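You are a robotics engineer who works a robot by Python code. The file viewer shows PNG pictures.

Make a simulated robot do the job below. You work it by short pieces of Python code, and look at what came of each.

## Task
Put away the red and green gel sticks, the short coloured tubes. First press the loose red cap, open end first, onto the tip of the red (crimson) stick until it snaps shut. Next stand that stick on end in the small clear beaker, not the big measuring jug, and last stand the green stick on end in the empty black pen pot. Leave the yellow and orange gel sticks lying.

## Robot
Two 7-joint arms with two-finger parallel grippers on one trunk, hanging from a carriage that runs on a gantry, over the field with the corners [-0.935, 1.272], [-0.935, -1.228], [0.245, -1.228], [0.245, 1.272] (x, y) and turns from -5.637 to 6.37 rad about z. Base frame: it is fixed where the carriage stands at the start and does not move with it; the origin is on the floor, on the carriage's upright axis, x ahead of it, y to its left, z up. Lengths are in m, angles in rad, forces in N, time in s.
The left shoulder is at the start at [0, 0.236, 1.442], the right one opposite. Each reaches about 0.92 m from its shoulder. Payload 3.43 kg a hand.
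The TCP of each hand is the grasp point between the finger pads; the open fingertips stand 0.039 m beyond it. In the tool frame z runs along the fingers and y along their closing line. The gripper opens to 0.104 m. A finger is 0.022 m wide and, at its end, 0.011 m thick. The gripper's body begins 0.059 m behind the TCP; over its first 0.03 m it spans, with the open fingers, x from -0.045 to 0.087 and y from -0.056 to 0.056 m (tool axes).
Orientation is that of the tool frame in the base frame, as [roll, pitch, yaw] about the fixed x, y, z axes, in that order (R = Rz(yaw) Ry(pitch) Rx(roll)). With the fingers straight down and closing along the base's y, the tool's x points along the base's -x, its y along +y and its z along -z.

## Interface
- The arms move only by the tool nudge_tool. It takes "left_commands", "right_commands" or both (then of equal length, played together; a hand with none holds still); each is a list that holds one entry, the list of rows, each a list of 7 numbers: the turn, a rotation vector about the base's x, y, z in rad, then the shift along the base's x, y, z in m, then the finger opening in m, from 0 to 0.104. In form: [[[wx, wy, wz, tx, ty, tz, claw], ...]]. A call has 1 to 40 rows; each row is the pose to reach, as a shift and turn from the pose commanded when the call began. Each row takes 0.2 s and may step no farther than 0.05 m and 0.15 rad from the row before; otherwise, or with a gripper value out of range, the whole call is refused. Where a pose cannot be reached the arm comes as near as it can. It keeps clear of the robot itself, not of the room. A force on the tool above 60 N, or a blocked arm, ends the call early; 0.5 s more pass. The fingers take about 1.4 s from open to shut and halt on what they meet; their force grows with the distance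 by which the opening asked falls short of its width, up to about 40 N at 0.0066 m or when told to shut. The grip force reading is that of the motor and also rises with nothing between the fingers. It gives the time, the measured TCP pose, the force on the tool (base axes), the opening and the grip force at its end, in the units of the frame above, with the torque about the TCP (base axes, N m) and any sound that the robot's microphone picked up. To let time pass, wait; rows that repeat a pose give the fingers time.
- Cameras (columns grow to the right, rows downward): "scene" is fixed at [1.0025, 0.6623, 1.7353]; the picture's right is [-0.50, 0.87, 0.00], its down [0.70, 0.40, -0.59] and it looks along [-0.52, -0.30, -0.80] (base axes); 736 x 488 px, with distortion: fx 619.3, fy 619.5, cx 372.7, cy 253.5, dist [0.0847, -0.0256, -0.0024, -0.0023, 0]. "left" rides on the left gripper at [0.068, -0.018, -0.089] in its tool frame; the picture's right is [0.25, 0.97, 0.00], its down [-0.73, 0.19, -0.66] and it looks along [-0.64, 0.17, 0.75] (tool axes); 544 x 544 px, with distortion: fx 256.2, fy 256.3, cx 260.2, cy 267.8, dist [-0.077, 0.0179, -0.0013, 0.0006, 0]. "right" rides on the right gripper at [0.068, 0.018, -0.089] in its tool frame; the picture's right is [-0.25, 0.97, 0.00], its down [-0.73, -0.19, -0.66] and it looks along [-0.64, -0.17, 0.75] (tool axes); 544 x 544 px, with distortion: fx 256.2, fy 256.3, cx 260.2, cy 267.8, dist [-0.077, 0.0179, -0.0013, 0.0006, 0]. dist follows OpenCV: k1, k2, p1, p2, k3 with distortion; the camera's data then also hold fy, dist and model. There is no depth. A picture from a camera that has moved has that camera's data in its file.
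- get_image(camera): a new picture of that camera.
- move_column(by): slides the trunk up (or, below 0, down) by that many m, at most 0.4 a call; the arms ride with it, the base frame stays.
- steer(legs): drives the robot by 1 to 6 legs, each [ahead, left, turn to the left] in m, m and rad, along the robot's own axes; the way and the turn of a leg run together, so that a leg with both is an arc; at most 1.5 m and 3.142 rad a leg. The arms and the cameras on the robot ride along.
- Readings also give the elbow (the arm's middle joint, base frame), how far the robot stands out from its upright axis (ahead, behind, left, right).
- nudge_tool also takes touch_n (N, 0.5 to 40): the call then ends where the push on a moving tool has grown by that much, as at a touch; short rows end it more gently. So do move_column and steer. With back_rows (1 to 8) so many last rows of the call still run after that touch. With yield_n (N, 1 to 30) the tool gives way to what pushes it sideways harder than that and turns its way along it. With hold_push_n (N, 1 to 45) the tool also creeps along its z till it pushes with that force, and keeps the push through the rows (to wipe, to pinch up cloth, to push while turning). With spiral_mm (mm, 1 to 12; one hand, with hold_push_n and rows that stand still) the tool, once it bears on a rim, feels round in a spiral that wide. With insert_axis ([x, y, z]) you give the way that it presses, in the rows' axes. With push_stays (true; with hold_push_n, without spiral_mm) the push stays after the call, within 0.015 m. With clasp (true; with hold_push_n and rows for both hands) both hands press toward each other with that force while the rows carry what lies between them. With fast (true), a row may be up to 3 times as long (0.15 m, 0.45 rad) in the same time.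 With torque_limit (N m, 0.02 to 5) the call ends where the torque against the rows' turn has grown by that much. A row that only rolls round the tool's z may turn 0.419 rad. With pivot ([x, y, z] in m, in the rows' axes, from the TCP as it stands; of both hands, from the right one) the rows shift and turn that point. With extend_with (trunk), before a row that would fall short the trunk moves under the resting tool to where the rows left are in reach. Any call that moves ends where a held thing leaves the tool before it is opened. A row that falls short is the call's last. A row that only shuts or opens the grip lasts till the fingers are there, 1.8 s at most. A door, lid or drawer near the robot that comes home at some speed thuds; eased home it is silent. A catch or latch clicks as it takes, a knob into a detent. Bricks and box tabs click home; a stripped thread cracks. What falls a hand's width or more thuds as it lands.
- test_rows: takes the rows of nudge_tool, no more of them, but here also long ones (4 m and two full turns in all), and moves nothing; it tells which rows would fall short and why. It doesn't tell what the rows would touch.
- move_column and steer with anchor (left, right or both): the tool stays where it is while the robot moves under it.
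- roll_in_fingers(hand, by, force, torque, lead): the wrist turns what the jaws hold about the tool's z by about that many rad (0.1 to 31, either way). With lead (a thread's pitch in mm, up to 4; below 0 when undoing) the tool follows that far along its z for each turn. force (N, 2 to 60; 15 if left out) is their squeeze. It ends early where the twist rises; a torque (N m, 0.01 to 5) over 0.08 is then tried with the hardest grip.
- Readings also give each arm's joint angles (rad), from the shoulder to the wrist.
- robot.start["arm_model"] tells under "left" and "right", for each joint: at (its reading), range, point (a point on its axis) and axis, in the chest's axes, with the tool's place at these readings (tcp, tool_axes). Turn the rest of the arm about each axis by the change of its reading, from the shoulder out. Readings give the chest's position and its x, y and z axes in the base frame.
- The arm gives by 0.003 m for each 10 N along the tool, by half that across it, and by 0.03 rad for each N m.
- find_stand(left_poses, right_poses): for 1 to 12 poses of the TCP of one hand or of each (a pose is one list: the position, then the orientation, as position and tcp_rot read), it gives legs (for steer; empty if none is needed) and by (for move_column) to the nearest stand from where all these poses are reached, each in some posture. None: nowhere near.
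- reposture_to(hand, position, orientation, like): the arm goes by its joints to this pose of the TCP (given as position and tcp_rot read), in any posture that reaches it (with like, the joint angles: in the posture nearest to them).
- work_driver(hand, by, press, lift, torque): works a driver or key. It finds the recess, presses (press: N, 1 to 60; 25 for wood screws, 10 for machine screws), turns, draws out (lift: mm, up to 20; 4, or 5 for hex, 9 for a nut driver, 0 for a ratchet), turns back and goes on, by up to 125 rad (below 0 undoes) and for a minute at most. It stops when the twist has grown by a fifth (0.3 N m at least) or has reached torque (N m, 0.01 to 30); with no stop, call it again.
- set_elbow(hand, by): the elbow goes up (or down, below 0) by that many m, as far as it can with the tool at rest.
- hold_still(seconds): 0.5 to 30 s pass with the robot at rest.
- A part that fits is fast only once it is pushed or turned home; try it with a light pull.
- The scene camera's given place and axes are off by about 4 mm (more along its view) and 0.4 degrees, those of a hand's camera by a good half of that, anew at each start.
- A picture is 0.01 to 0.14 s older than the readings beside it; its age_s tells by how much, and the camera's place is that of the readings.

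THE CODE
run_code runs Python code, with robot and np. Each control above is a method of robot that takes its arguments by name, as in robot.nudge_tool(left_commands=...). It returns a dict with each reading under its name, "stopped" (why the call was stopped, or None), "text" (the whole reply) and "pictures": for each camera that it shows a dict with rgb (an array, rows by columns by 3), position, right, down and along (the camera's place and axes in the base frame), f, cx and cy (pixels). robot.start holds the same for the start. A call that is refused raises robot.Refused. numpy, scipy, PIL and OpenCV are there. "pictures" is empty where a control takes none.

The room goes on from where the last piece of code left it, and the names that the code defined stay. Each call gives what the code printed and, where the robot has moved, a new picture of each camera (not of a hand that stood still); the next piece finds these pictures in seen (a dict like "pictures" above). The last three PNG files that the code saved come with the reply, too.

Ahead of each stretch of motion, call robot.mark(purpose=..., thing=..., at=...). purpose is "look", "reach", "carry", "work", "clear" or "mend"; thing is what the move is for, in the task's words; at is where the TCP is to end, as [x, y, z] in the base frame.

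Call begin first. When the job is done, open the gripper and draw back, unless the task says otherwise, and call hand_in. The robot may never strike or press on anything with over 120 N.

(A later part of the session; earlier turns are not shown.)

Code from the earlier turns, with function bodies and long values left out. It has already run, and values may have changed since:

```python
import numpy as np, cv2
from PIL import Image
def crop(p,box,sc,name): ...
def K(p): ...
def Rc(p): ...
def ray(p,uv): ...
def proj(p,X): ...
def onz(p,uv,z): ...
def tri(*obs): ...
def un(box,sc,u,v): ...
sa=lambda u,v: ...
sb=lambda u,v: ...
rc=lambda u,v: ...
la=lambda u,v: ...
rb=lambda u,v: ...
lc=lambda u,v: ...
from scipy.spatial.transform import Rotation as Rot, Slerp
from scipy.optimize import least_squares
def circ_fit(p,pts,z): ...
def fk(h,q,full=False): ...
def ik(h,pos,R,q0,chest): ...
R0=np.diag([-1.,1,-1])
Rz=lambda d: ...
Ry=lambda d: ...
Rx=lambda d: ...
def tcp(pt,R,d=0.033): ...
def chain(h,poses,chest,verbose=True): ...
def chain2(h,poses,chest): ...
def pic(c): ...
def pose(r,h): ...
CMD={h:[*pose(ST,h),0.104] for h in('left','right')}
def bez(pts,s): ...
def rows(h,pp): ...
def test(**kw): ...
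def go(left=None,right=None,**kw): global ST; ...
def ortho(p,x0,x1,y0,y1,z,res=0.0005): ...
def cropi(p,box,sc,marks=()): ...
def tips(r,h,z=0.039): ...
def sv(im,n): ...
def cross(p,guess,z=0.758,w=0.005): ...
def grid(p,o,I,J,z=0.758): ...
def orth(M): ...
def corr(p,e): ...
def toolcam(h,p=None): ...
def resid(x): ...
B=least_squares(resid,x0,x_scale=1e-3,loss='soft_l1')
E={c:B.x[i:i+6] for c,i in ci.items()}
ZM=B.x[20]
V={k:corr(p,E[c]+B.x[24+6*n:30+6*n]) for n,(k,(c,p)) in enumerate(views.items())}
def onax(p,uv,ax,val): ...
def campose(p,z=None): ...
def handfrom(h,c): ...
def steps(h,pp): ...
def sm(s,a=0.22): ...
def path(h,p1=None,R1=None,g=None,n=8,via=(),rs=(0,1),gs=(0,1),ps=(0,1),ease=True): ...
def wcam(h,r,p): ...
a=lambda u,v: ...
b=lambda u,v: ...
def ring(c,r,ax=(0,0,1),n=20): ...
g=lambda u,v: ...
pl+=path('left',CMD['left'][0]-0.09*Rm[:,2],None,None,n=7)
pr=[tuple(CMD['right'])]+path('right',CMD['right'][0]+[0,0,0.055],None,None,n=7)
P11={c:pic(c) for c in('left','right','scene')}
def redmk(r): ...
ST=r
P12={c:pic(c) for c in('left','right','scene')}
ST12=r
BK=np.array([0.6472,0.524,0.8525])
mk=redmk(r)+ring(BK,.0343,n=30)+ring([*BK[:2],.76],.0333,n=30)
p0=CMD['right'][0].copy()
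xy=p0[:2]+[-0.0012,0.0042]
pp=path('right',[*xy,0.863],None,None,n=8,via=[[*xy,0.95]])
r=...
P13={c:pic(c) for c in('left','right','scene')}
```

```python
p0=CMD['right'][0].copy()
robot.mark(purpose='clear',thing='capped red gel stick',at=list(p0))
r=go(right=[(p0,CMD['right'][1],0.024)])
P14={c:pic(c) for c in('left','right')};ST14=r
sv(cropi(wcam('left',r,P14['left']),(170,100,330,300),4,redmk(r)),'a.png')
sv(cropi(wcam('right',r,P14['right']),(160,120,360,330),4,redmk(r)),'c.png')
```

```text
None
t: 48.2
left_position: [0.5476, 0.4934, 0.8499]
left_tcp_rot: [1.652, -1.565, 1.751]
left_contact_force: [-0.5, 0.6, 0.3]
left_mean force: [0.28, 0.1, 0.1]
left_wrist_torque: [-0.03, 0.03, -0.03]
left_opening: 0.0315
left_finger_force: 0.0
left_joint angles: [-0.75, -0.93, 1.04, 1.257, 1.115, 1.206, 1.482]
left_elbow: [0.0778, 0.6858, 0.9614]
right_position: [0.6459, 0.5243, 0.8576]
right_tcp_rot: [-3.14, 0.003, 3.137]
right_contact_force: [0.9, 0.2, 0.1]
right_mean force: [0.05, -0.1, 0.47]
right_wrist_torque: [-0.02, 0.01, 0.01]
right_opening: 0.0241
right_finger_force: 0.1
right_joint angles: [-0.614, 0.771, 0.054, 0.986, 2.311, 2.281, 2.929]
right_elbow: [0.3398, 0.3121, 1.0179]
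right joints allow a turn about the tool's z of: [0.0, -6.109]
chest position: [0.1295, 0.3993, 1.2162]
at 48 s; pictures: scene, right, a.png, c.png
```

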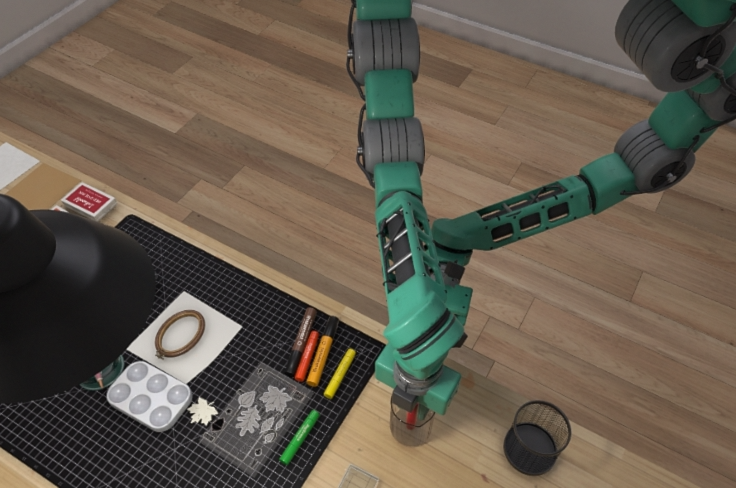

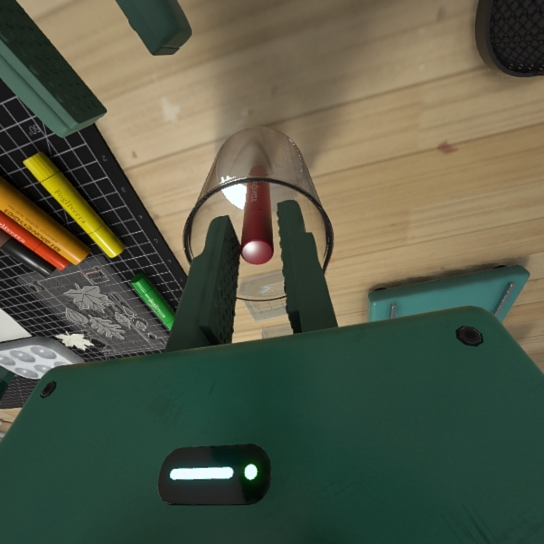

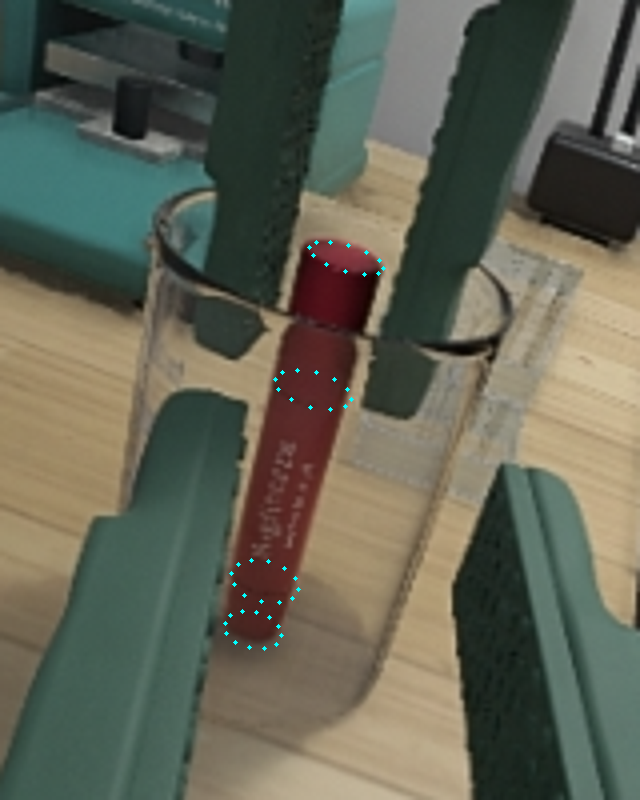

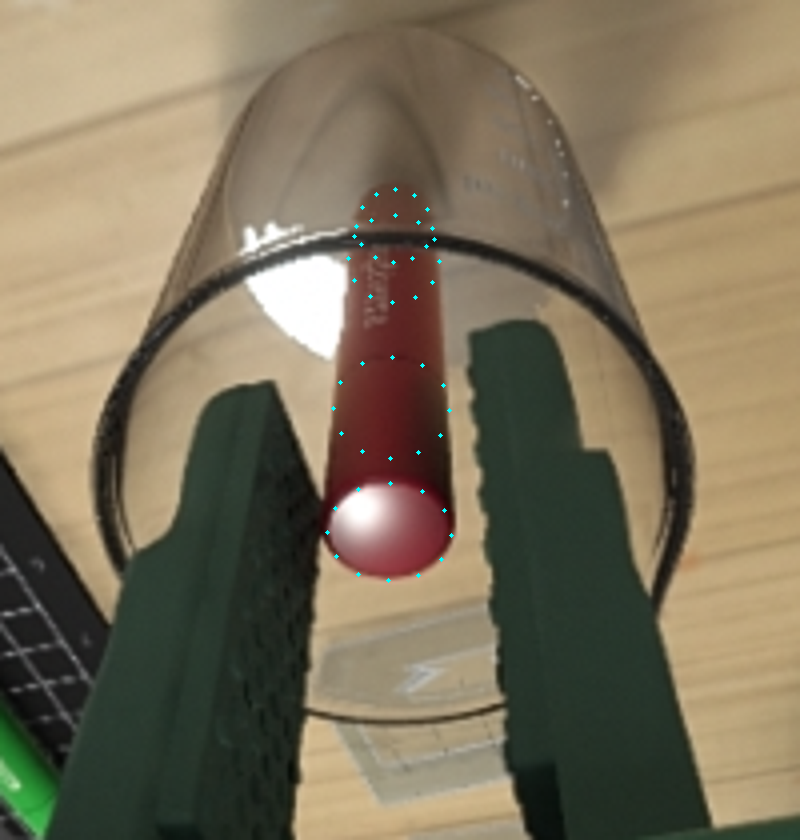

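```python
TH=48
Rg=Rz(0.7)@Ry(-TH)@Rz(180)@R0
tipz=lambda g:0.0226+0.215*(g-0.0163)
A=np.array([0.723,0.3815,ZM+0.0012])
gp=A-Rg@[-0.011,0,tipz(0.0163)];print(gp)
pre=gp-0.022*Rg[:,2]+[0,0,0.012]
p0,Rr,_=CMD['right']
CM=list(CMD['right'])
up=[(p0+[0,0,d],Rr,0.024) for d in(.004,.012,.024,.038)]
CMD['right']=list(up[-1])
rest=path('right',[0.60,0.10,0.93],None,0.06,n=15,via=[p0+[0,0,0.075],p0+[0,-0.03,0.08]],gs=(.2,1));CMD['right']=CM
pr=up+rest
pl=[tuple(CMD['left'])]*10+path('left',pre,Rg,0.032,n=14,via=[[0.555,0.39,0.86],[0.62,0.38,0.86]])
pr+=[pr[-1]]*(len(pl)-len(pr))
steps('left',pl);steps('right',pr);test(left=pl,right=pr)
POT=np.array([0.585,0.704,0.85])
for yaw in(-90,-105,-120,-75):
    Rp=Rz(yaw)@Ry(90)@Ry(-TH)@Rz(180)@R0;d=Rp[:,2]*[1,1,0];d/=np.linalg.norm(d)
    place=POT+0.013*d+[0,0,-0.008]-0.018*Rp[:,2]
    L=[(pre,Rg,.03),(gp,Rg,.03),(gp+[-0.03,0,0.1],Rg,.03),(place+[0,0,0.115],Rp,.03),(place,Rp,.03)]
    print(yaw);test(left=[tuple(CMD['left'])]*2+L,right=[up[-1]]+[pr[-1]]*6)
    q=np.array(ST['left_joint angles']);ch=np.array(ST['chest position']);p,R=CMD['left'][:2]
    for p1,R1,_ in L:
        sl=Slerp([0,1],Rot.from_matrix([R,R1]))
        for s in np.linspace(0,1,9)[1:]: q,e=ik('left',p+(p1-p)*s,sl(s).as_matrix(),q,ch)
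        p,R=p1,R1;print('  ',q.round(2),round(e,4))
```

```text
[0.71356607 0.38138474 0.78620436]
left max step 0.0205 0.07071260335097668
right max step 0.0379 0.0
every row is in reach
-90
every row is in reach
   [-0.56 -0.3   1.24  0.62  2.32  1.04  0.49] 0.0
   [-0.54 -0.19  1.14  0.55  2.33  0.96  0.54] 0.0
   [-0.57 -0.41  1.41  0.72  2.31  1.21  0.36] 0.0
   [-0.16 -0.46  1.66  0.69  1.41  2.47 -2.63] 0.0
   [-0.16 -0.44  1.38  0.76  1.62  2.22 -2.32] 0.0
-105
every row is in reach
   [-0.56 -0.3   1.24  0.62  2.32  1.04  0.49] 0.0
   [-0.54 -0.19  1.14  0.55  2.33  0.96  0.54] 0.0
   [-0.57 -0.41  1.41  0.72  2.31  1.21  0.36] 0.0
   [-0.16 -0.65  1.66  0.92  1.61  2.21 -2.67] 0.0
   [-0.16 -0.63  1.42  0.93  1.77  1.97 -2.39] 0.0
-120
every row is in reach
   [-0.56 -0.3   1.24  0.62  2.32  1.04  0.49] 0.0
   [-0.54 -0.19  1.14  0.55  2.33  0.96  0.54] 0.0
   [-0.57 -0.41  1.41  0.72  2.31  1.21  0.36] 0.0
   [-0.14 -0.83  1.66  1.13  1.82  1.97 -2.75] 0.0
   [-0.14 -0.8   1.44  1.09  1.94  1.72 -2.49] 0.0
-75
every row is in reach
   [-0.56 -0.3   1.24  0.62  2.32  1.04  0.49] 0.0
   [-0.54 -0.19  1.14  0.55  2.33  0.96  0.54] 0.0
   [-0.57 -0.41  1.41  0.72  2.31  1.21  0.36] 0.0
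   [-0.14 -0.26  1.66  0.44  1.19  2.75 -2.65] 0.0
   [-0.14 -0.25  1.28  0.65  1.45  2.48 -2.31] 0.0
at 48 s; pictures: scene
```

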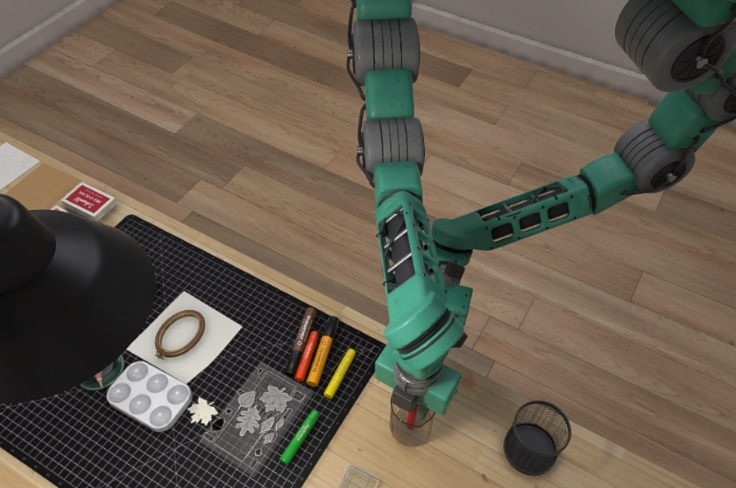

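```python
def box(x,y,z,n=4): return np.array([[a,b,c] for a in np.linspace(*x,n) for b in np.linspace(*y,n) for c in np.linspace(*z,n)])
HAND=np.vstack([box((-.011,.011),(-.031,.031),(-.059,.027)),box((-.03,.03),(-.058,.058),(-.11,-.059)),box((-.047,-.03),(-.018,.018),(-.1,-.06)),box((.05,.1),(-.04,.04),(-.12,-.075)),box((-.06,.06),(-.06,.06),(-.27,-.14))])
def clear(pp,extra=None):
    H=HAND if extra is None else np.vstack([HAND,extra]);out={}
    for n,c,rad in(('beaker',BK,.04),('pot',POT,.042)):
        m=9
        for p,R,_ in pp:
            X=p+H@R.T;m=min(m,np.hypot(np.maximum(np.linalg.norm(X[:,:2]-c[:2],axis=1)-rad,0),np.maximum(X[:,2]-.857,0)).min())
        out[n]=round(m,3)
    out['low']=round(min((p+H@R.T)[:,2].min() for p,R,_ in pp),3);print(out);return out
c=clear(pl)
if c['beaker']>0.02:
    robot.mark(purpose='clear',thing='capped red gel stick',at=list(pr[3][0]))
    r=go(right=up)
    robot.mark(purpose='reach',thing='green gel stick',at=list(pre))
    r=go(left=pl[4:],right=pr[4:])
    P15={c:pic(c) for c in('left','right','scene')};ST15=r
    V['l15']=campose(wcam('left',r,P15['left']));print(handfrom('left',V['l15']),pre)
    gn,gf=np.array([0.710,0.3812,ZM+.008]),np.array([0.8025,0.3825,ZM+.008])
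    sv(cropi(V['l15'],(200,90,330,270),6,ring(gn,.0072,gf-gn)+ring(gf,.0072,gf-gn)),'a.png')
```

```text
{'beaker': np.float64(0.037), 'pot': np.float64(0.133), 'low': np.float64(0.787)}
None
t: 49.4
left_position: [0.5478, 0.4934, 0.85]
left_tcp_rot: [1.61, -1.566, 1.792]
left_contact_force: [0.0, -0.4, 0.0]
left_wrist_torque: [0.01, 0.0, 0.0]
left_opening: 0.0315
left_finger_force: 0.0
left_joint angles: [-0.75, -0.93, 1.04, 1.257, 1.115, 1.206, 1.482]
left_elbow: [0.0778, 0.6858, 0.9614]
right_position: [0.6466, 0.5258, 0.8955]
right_tcp_rot: [3.141, 0.003, 3.137]
right_contact_force: [-0.2, -0.1, 0.4]
right_wrist_torque: [0.01, 0.03, 0.0]
right_opening: 0.0241
right_finger_force: 0.1
right_joint angles: [-0.614, 0.773, 0.113, 1.005, 2.215, 2.421, 2.833]
right_elbow: [0.3421, 0.3147, 1.0247]
right joints allow a turn about the tool's z of: [0.175, -6.109]
chest position: [0.1297, 0.3993, 1.2163]
None
t: 54.1
left_position: [0.6957, 0.3813, 0.8123]
left_tcp_rot: [-3.137, -0.84, 0.003]
left_contact_force: [0.2, -0.4, -0.5]
left_wrist_torque: [-0.01, 0.01, -0.01]
left_opening: 0.0315
left_finger_force: 0.1
left_joint angles: [-0.557, -0.297, 1.203, 0.663, 2.318, 1.044, 0.483]
left_elbow: [0.2194, 0.5783, 0.9938]
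right_position: [0.5997, 0.1005, 0.9297]
right_tcp_rot: [3.136, 0.0, 3.139]
right_contact_force: [1.8, -0.6, -0.5]
right_wrist_torque: [0.0, 0.0, 0.02]
right_opening: 0.0599
right_finger_force: 0.1
right_joint angles: [0.131, -0.185, 1.164, 1.079, 1.864, 2.845, 1.73]
right_elbow: [0.2523, 0.148, 0.9999]
left joints allow a turn about the tool's z of: [3.665, -2.618]
right joints allow a turn about the tool's z of: [1.222, -5.061]
chest position: [0.1286, 0.3994, 1.2189]
n 60 corr [ 0.0015  0.0004 -0.0009  0.0013 -0.002   0.0014] rms 1.44
(array([0.69556556, 0.38019304, 0.81343711]), array([[ 6.66629324e-01,  5.53899749e-03,  7.45368811e-01],
       [-3.95569453e-04, -9.99969620e-01,  7.78477355e-03],
       [ 7.45389287e-01, -5.48440346e-03, -6.66606880e-01]])) [0.6972181  0.381185   0.81292524]
at 54 s; pictures: scene, right, left, a.png
```

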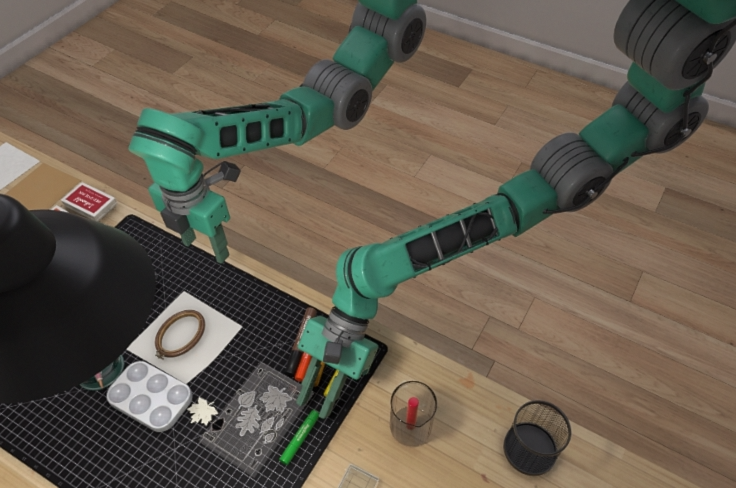

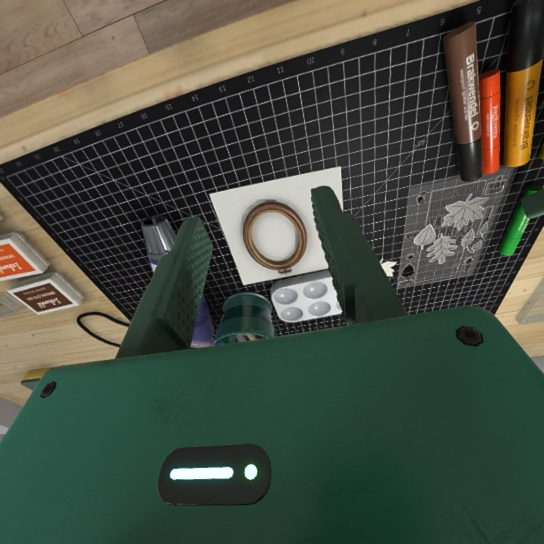

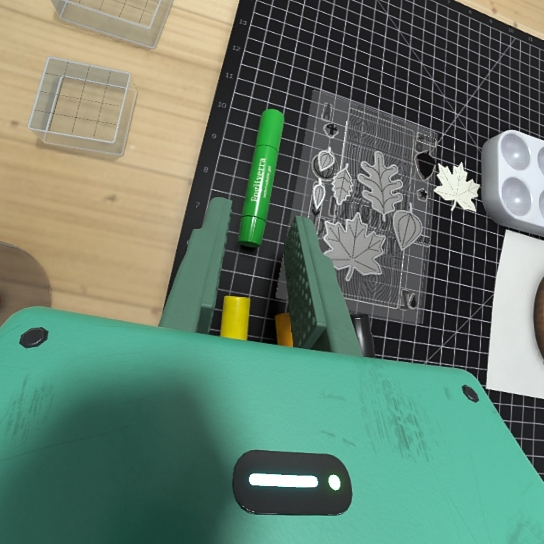

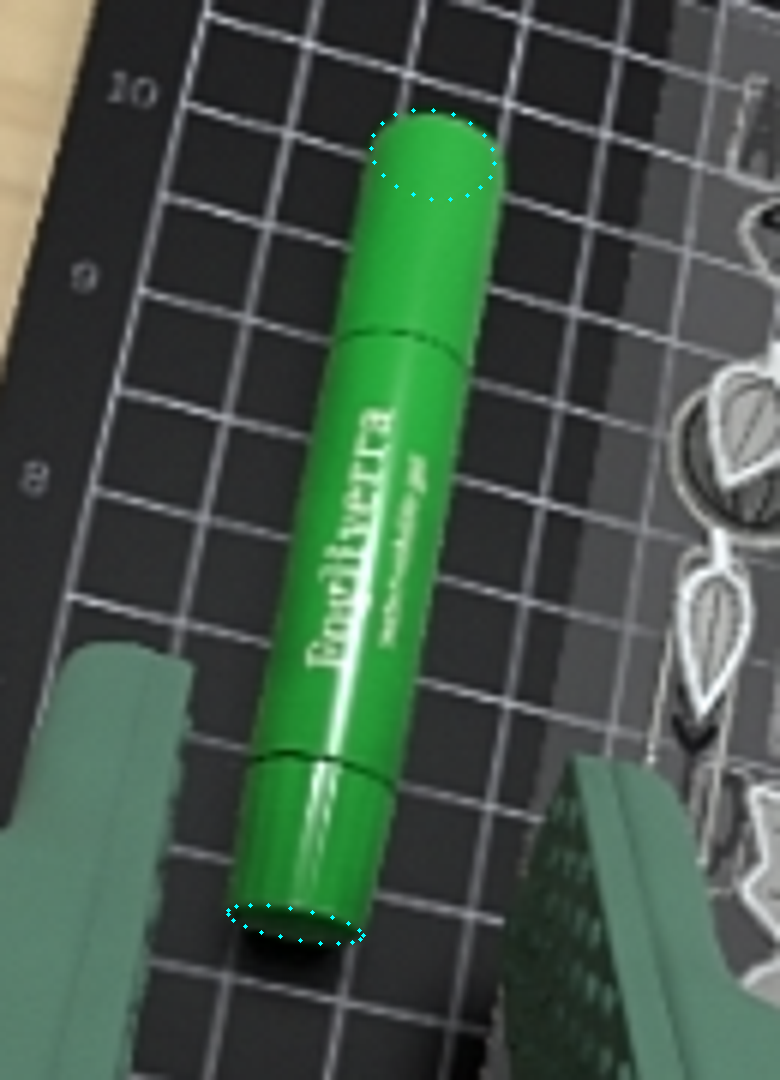

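```python
def campose(p,I=range(1,33),J=range(1,46)):
    for it in range(2):
        g=grid(p,B.x[18:20],I,J,ZM)
        X=np.c_[g[:,:2]*0.0127,np.zeros(len(g))]@Rot.from_euler('z',B.x[21]).as_matrix().T+B.x[18:21]
        s=least_squares(lambda e:(proj(corr(p,e),X)-g[:,2:4]).ravel(),np.zeros(6),x_scale=1e-3,loss='cauchy',f_scale=.5)
        p=corr(p,s.x)
    print('n',len(g),'med',np.median(abs(s.fun)).round(2));return p
V['l15']=campose(V['l15']);hp,hR=handfrom('left',V['l15']);print(hp,Rot.from_matrix(hR@Rg.T).as_rotvec())
a=lambda u,v:un((200,90),6,u,v);c=V['l15']
for n,(u1,v1,u2,v2) in dict(near=(229,912,367,937),knob=(246,762,396,790),seam=(331,345,472,372),far=(366,165,502,190)).items():
    a1,a2=onz(c,a(u1,v1),ZM+.008),onz(c,a(u2,v2),ZM+.008);print(n,((a1+a2)/2).round(4),(a2-a1).round(4))
print('sheet',onz(c,(315,90),ZM),onz(c,(279,300),ZM),'yellow end',onz(c,(237,297),ZM+.008))
Image.fromarray(ortho(c,0.66,0.83,0.32,0.43,ZM,0.0002)).save('a.png')
```

```text
n 290 med 0.05
[0.69549513 0.38007176 0.8130373 ] [ 0.0042768  -0.00251604 -0.0061367 ]
near [0.7099 0.3807 0.7697] [ 0.0005 -0.0147  0.    ]
knob [0.7261 0.3813 0.7697] [ 0.0008 -0.0162  0.    ]
seam [0.7758 0.3813 0.7697] [ 0.0014 -0.0161  0.    ]
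far [0.7993 0.3817 0.7697] [ 0.0019 -0.0159  0.    ]
sheet [0.84183194 0.35259163 0.76170742] [0.67905097 0.35379009 0.76170742] yellow end [0.6759308  0.38205952 0.76970742]
at 54 s; pictures: a.png
```

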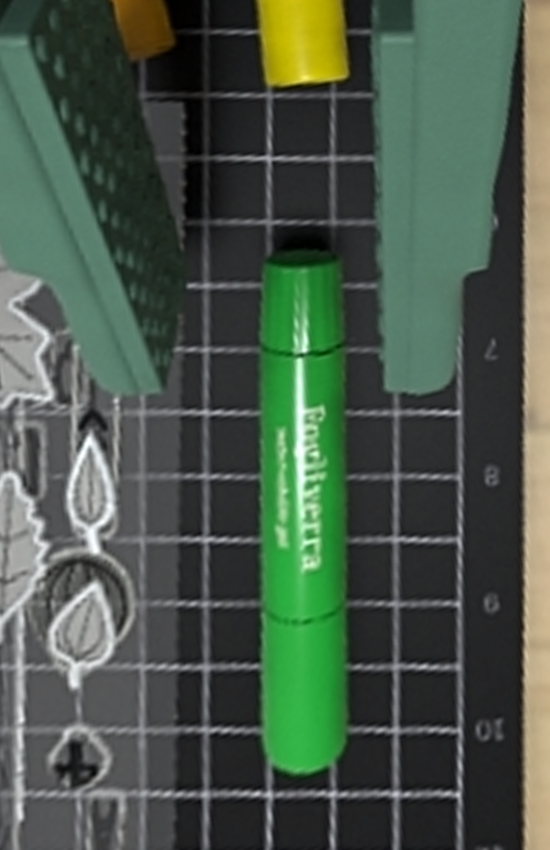

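```python
A=np.array([0.7245,0.3812,ZM+0.0013])
gp=A-Rg@[-0.011,0,tipz(0.0163)]+[0.0015,0.001,0]
robot.mark(purpose='reach',thing='green gel stick',at=list(gp))
pp=path('left',gp+[0,0,0.001],Rg,0.024,n=6)
pp+=[(gp,Rg,0.019),(gp,Rg,0.0)]
r=go(left=pp)
P16={c:pic(c) for c in('left','right','scene')};ST16=r
V['l16']=campose(wcam('left',r,P16['left']));hp,hR=handfrom('left',V['l16']);print(hp,Rot.from_matrix(hR@Rg.T).as_rotvec(),hp+hR@[-0.011,0,tipz(0.0163)])
gn,gf=np.array([0.710,0.3810,ZM+.008]),np.array([0.8025,0.3817,ZM+.008])
sv(cropi(V['l16'],(200,60,330,290),5,ring(gn,.0072,gf-gn)+ring(gf,.0072,gf-gn)),'a.png')
sv(cropi(P16['right'],(474,160,544,270),8),'b.png')
```

```text
None
t: 56.3
left_position: [0.7163, 0.3823, 0.7873]
left_tcp_rot: [-3.136, -0.838, 0.003]
left_contact_force: [0.5, 0.4, -0.3]
left_wrist_torque: [0.01, 0.03, 0.0]
left_opening: 0.0162
left_finger_force: 40.1
left_joint angles: [-0.534, -0.178, 1.098, 0.588, 2.328, 0.969, 0.522]
left_elbow: [0.239, 0.5751, 0.9925]
right_position: [0.5998, 0.1005, 0.9297]
right_tcp_rot: [3.136, 0.0, 3.139]
right_contact_force: [-0.7, -0.2, 0.8]
right_wrist_torque: [-0.02, 0.03, 0.01]
right_opening: 0.0599
right_finger_force: 0.1
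right_joint angles: [0.131, -0.187, 1.164, 1.079, 1.864, 2.845, 1.73]
right_elbow: [0.2523, 0.148, 0.9999]
left joints allow a turn about the tool's z of: [3.665, -2.618]
chest position: [0.1287, 0.3994, 1.2189]
n 237 med 0.06
[0.71551632 0.38108732 0.78741172] [ 0.00585882 -0.0016768  -0.00572441] [0.7249902  0.38128491 0.76413154]
at 56 s; pictures: scene, left, a.png, b.png
```

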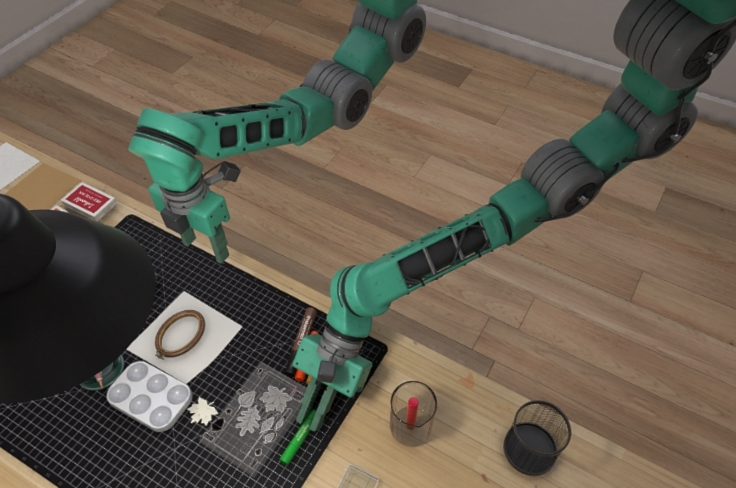

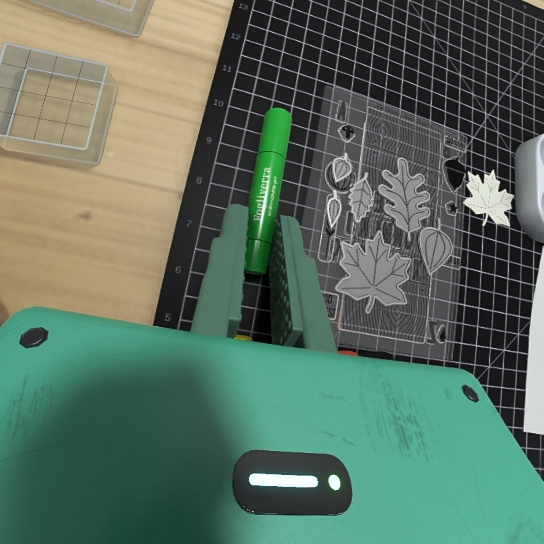

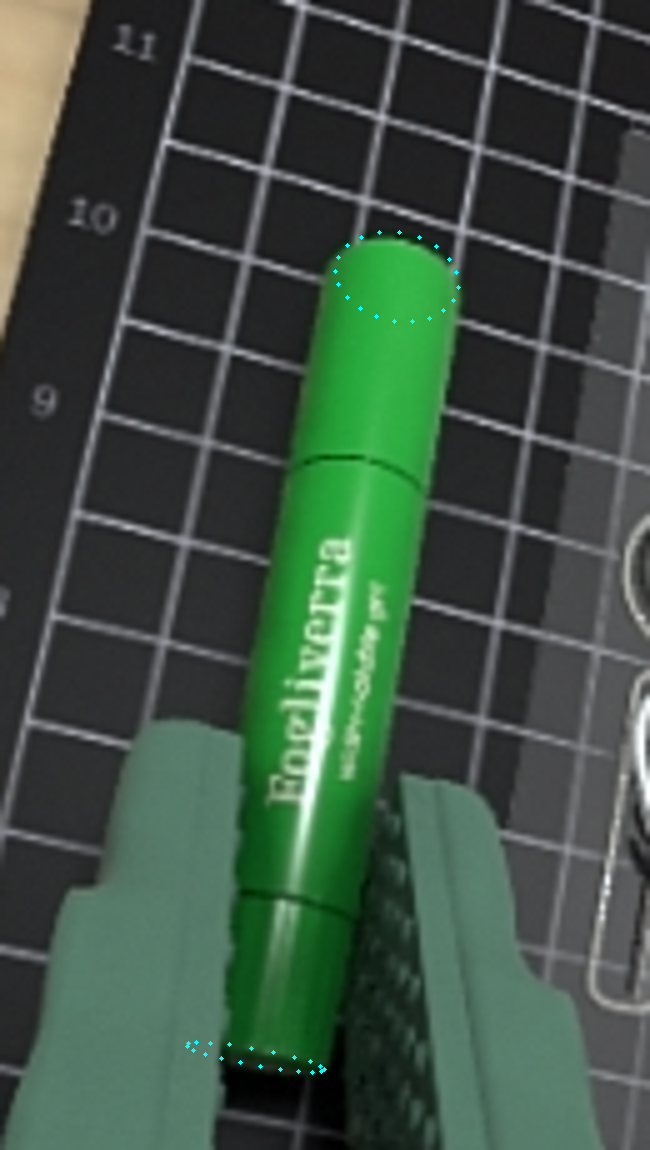

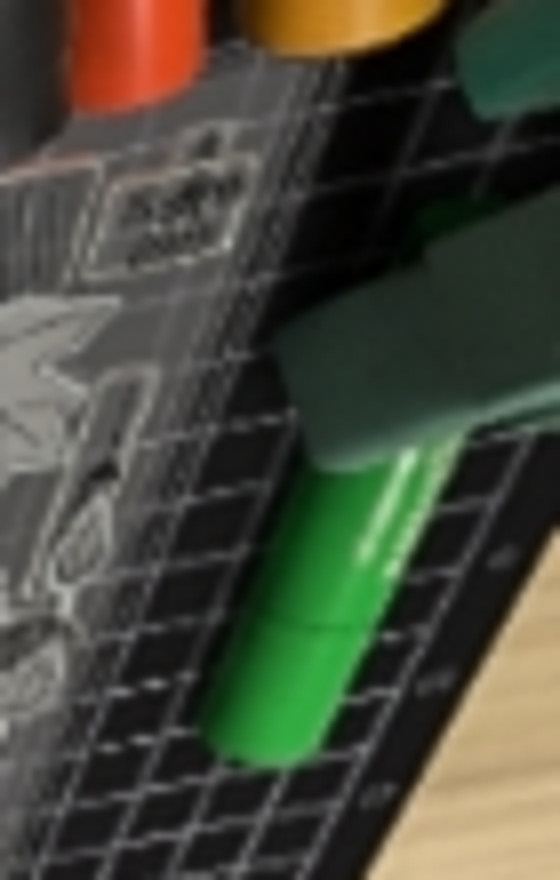

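```python
gn,gf=np.array([0.710,0.3811,ZM+.008]),np.array([0.8020,0.3821,ZM+.008])
gn_t,gf_t=hR.T@(gn-hp),hR.T@(gf-hp);ax_t=(gf_t-gn_t)/np.linalg.norm(gf_t-gn_t);print(gn_t,gf_t,ax_t)
Rp=Rz(-110)@Ry(90)@Ry(-TH)@Rz(180)@R0
v=Rp@ax_t;Rp=Rot.from_rotvec(np.cross(v,[0,0,-1.])).as_matrix()@Rp
d=Rp[:,2]*[1,1,0];d/=np.linalg.norm(d)
foot=np.array([*(POT+0.014*d)[:2],0.868])
over=foot-Rp@gf_t;print(over,d)
p0=CMD['left'][0]
pl=path('left',over,Rp,None,n=27,via=[p0+[0,0,0.17],[0.6,0.48,1.02]],rs=(0.17,1))
STK=np.array([x for s in np.linspace(0,1,6) for x in ring(gn_t+(gf_t-gn_t)*s,.008,ax_t,6)])
steps('left',pl);clear(pl,STK);clear(pl[4:-5],STK);test(left=pl)
clear([(over-[0,0,0.105],Rp,0)])
for p,R,_ in pl[::2]: print((p+R@gf_t).round(3),(p-0.214*R[:,2]).round(3))
```

```text
[-1.68612436e-02  5.49224907e-05  7.71801192e-03] [ 0.04458159 -0.00034724  0.07619879] [ 0.66781742 -0.00437111  0.74431229]
[0.5836978  0.70053162 0.95448957] [ 0.33744178  0.9413464  -0.        ]
left max step 0.0223 0.1325029941394237
{'beaker': np.float64(0.041), 'pot': np.float64(0.011), 'low': np.float64(0.762)}
{'beaker': np.float64(0.041), 'pot': np.float64(0.021), 'low': np.float64(0.807)}
every row is in reach
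{'beaker': np.float64(0.04), 'pot': np.float64(0.0), 'low': np.float64(0.822)}
[0.803 0.383 0.77 ] [0.558 0.38  0.931]
[0.803 0.384 0.785] [0.557 0.38  0.946]
[0.8   0.386 0.815] [0.555 0.383 0.976]
[0.79  0.392 0.853] [0.551 0.392 1.023]
[0.773 0.402 0.884] [0.548 0.409 1.073]
[0.747 0.42  0.903] [0.548 0.429 1.119]
[0.718 0.448 0.912] [0.547 0.451 1.151]
[0.688 0.486 0.913] [0.545 0.474 1.169]
[0.66  0.53  0.907] [0.545 0.496 1.175]
[0.635 0.578 0.897] [0.544 0.517 1.169]
[0.614 0.631 0.886] [0.542 0.537 1.154]
[0.599 0.678 0.875] [0.54  0.553 1.134]
[0.592 0.707 0.87 ] [0.537 0.563 1.119]
[0.59  0.717 0.868] [0.535 0.566 1.114]
at 56 s; pictures: scene
```

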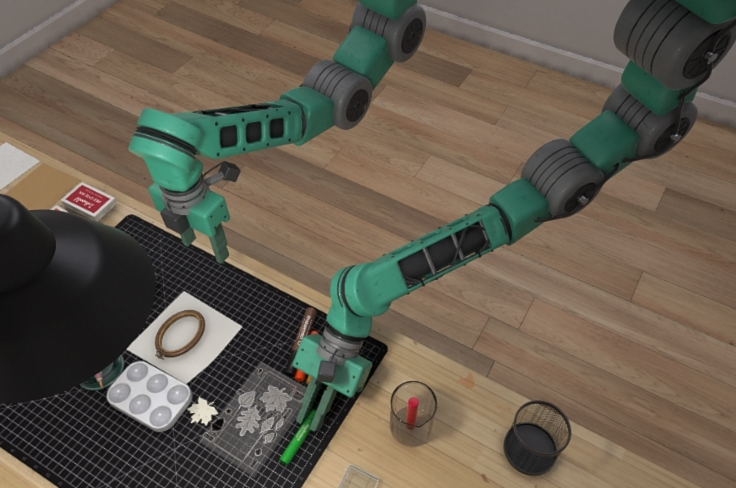

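```python
robot.mark(purpose='carry',thing='green gel stick',at=list(over))
r=go(left=pl)
P17={c:pic(c) for c in('left','scene')};ST17=r
def grmk(r):
    t,R=pose(r,'left');return ring(t+R@gn_t,.0073,R@ax_t,12)+ring(t+R@gf_t,.0073,R@ax_t,12)
pm=ring(POT,.04,n=36)+ring([*POT[:2],.762],.04,n=36)
sv(cropi(wcam('left',r,P17['left']),(140,0,420,290),4,grmk(r)+pm),'a.png')
sv(cropi(corr(P17['scene'],E['scene']),(480,320,620,485),6,grmk(r)+pm),'b.png')
sv(np.hstack([cropi(P16['left'],(220,90,320,290),5),cropi(P17['left'],(220,90,320,290),5)]),'c.png')
print(pose(r,'left')[1]@ax_t)
```

```text
None
t: 62.2
left_position: [0.5819, 0.7023, 0.9556]
left_tcp_rot: [3.137, 0.73, -1.922]
left_contact_force: [-0.7, -0.1, -1.0]
left_wrist_torque: [-0.05, -0.02, 0.01]
left_opening: 0.0162
left_finger_force: 39.9
left_joint angles: [-0.164, -0.75, 1.676, 0.972, 1.698, 2.101, -2.639]
left_elbow: [0.171, 0.6273, 1.0302]
right_position: [0.5999, 0.1007, 0.9296]
right_tcp_rot: [3.136, 0.0, 3.139]
right_contact_force: [-0.2, -0.7, -0.6]
right_wrist_torque: [0.0, -0.02, 0.01]
right_opening: 0.0599
right_finger_force: 0.2
right_joint angles: [0.131, -0.199, 1.206, 1.047, 1.876, 2.833, 1.742]
right_elbow: [0.2526, 0.1467, 1.0022]
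left joints allow a turn about the tool's z of: [0.349, -6.109]
chest position: [0.13, 0.3995, 1.2165]
[ 4.56593782e-04 -1.52308258e-03 -9.99998736e-01]
at 62 s; pictures: scene, left, a.png, b.png, c.png
```

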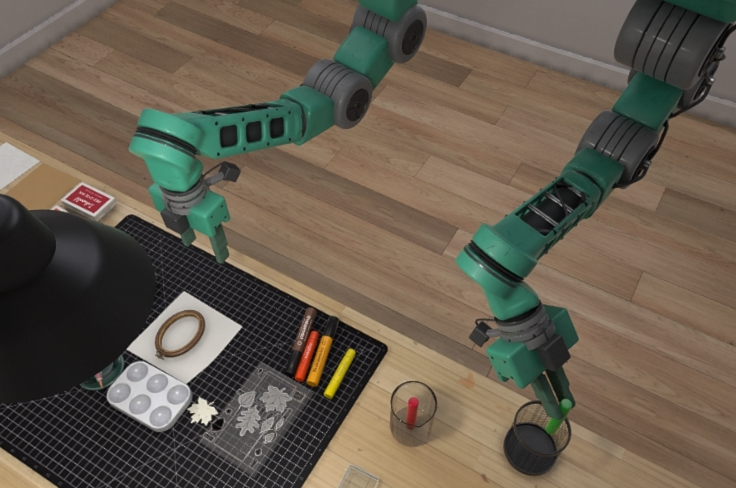

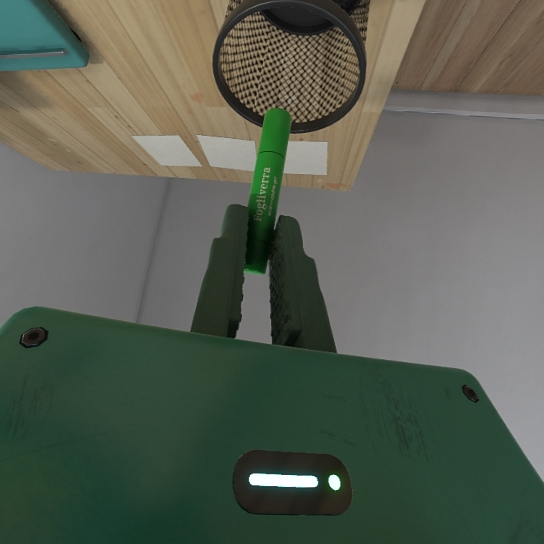

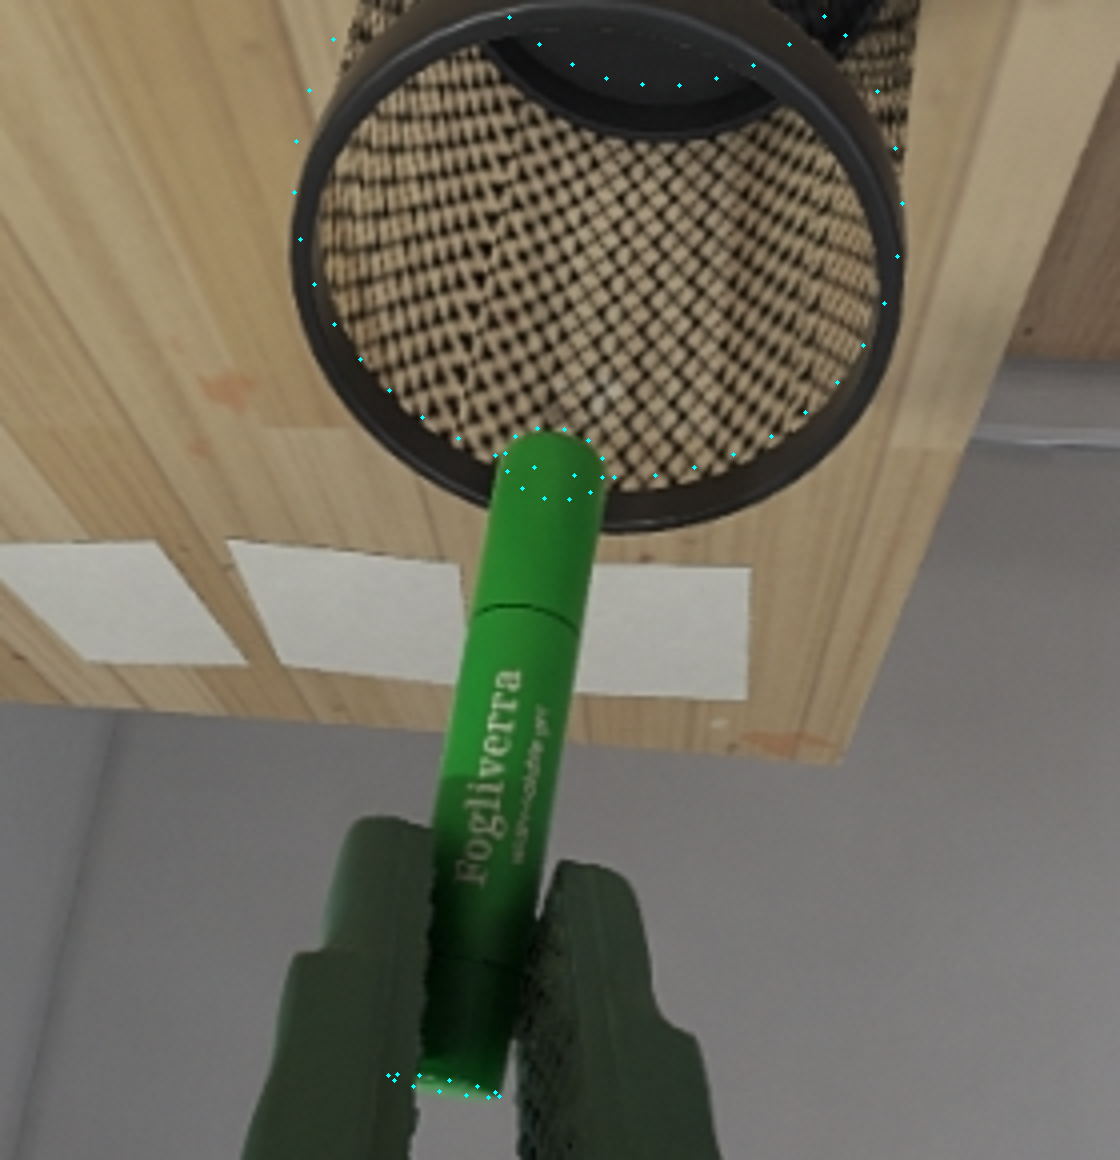

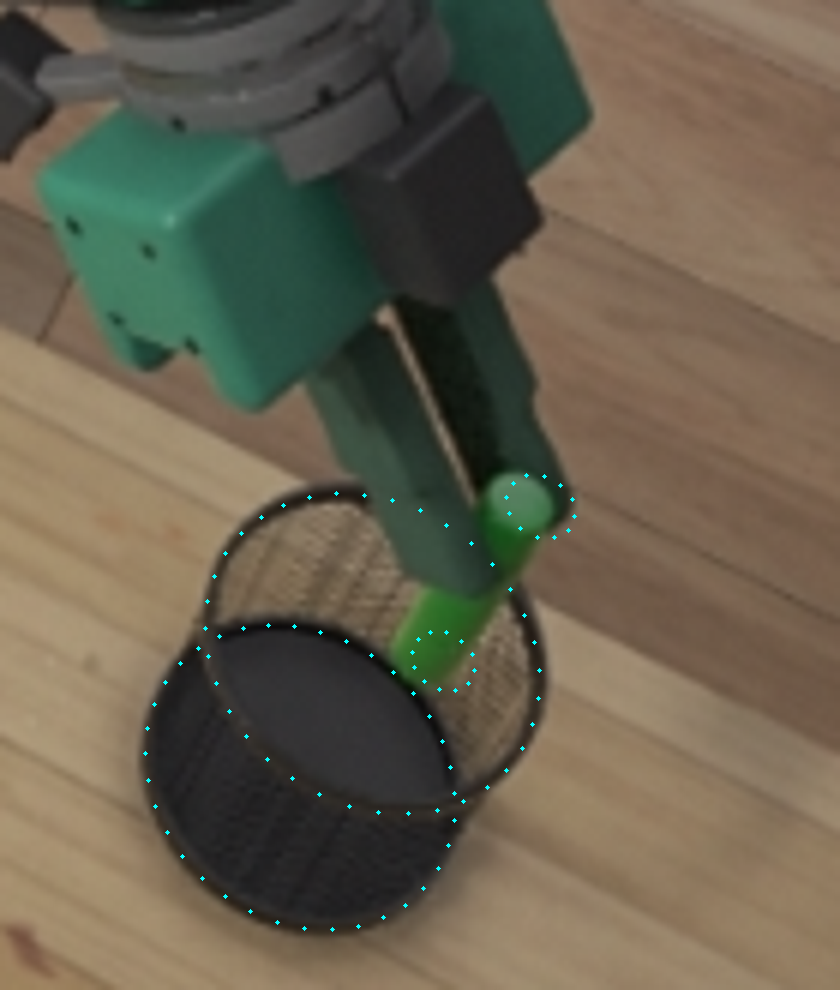

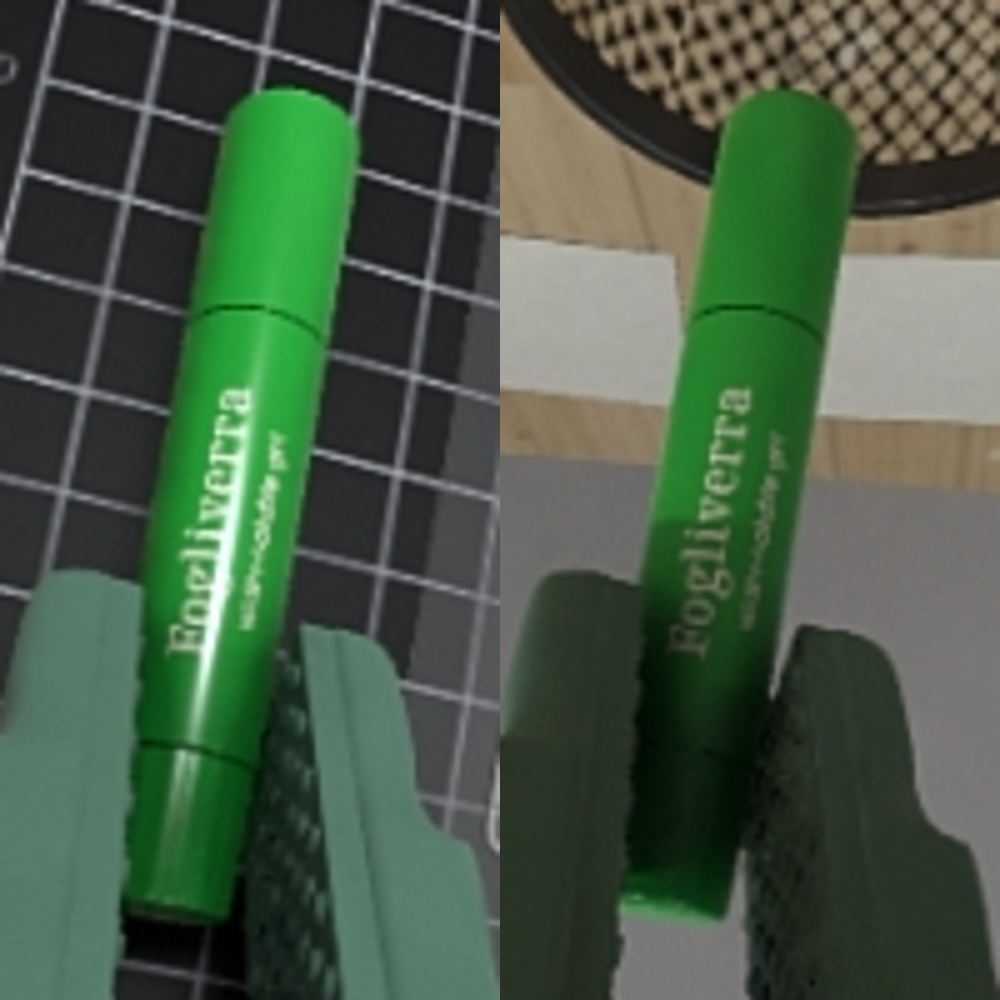

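```python
c17=wcam('left',ST17,P17['left']);a=lambda u,v:un((140,0),4,u,v)
rim=[a(*q) for q in[(303,250),(320,155),(385,70),(480,22),(600,6),(720,32),(820,105),(880,205),(892,285),(862,390),(790,470),(700,517),(625,527),(480,498),(400,447),(325,350)]]
for z in(.85,.853,.856,.859): print(z,circ_fit(c17,rim,z))
t,R=pose(ST17,'left');print('foot by reading',t+R@gf_t,'top',t+R@gn_t)
s17=corr(P17['scene'],E['scene']);b=lambda u,v:un((480,320),6,u,v)
for dz in(0,-.002,-.004): print('top by scene',onz(s17,b(520,502),(t+R@gn_t)[2]+dz))
V['r12']=campose(wcam('right',ST12,P12['right']));V['l12']=campose(wcam('left',ST12,P12['left']))
print(handfrom('right',V['r12'])[0],ST12['right_position'])
pm=ring([*POT[:2],.852],.04,n=48)+ring([*POT[:2],.762],.04,n=48)
sv(cropi(V['r12'],(390,0,544,90),7,pm),'a.png');sv(cropi(V['l12'],(0,75,90,265),6,pm),'b.png')
sv(cropi(P17['left'],(205,0,375,145),7),'c.png')
```

```text
0.85 (array([0.5857, 0.7145, 0.0418]), np.float64(0.0007))
0.853 (array([0.5851, 0.7116, 0.0408]), np.float64(0.0007))
0.856 (array([0.5844, 0.7087, 0.0398]), np.float64(0.0007))
0.859 (array([0.5838, 0.7057, 0.0388]), np.float64(0.0006))
foot by reading [0.58795033 0.7188211  0.86908792] top [0.58790832 0.71896123 0.96109324]
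top by scene [0.58925164 0.71484279 0.96109324]
top by scene [0.58818794 0.7149771  0.95909324]
top by scene [0.58712424 0.71511142 0.95709324]
n 355 med 0.09
n 209 med 0.06
[0.64714136 0.51980873 0.97132707] [0.6482, 0.5218, 0.9691]
at 62 s; pictures: a.png, b.png, c.png
```

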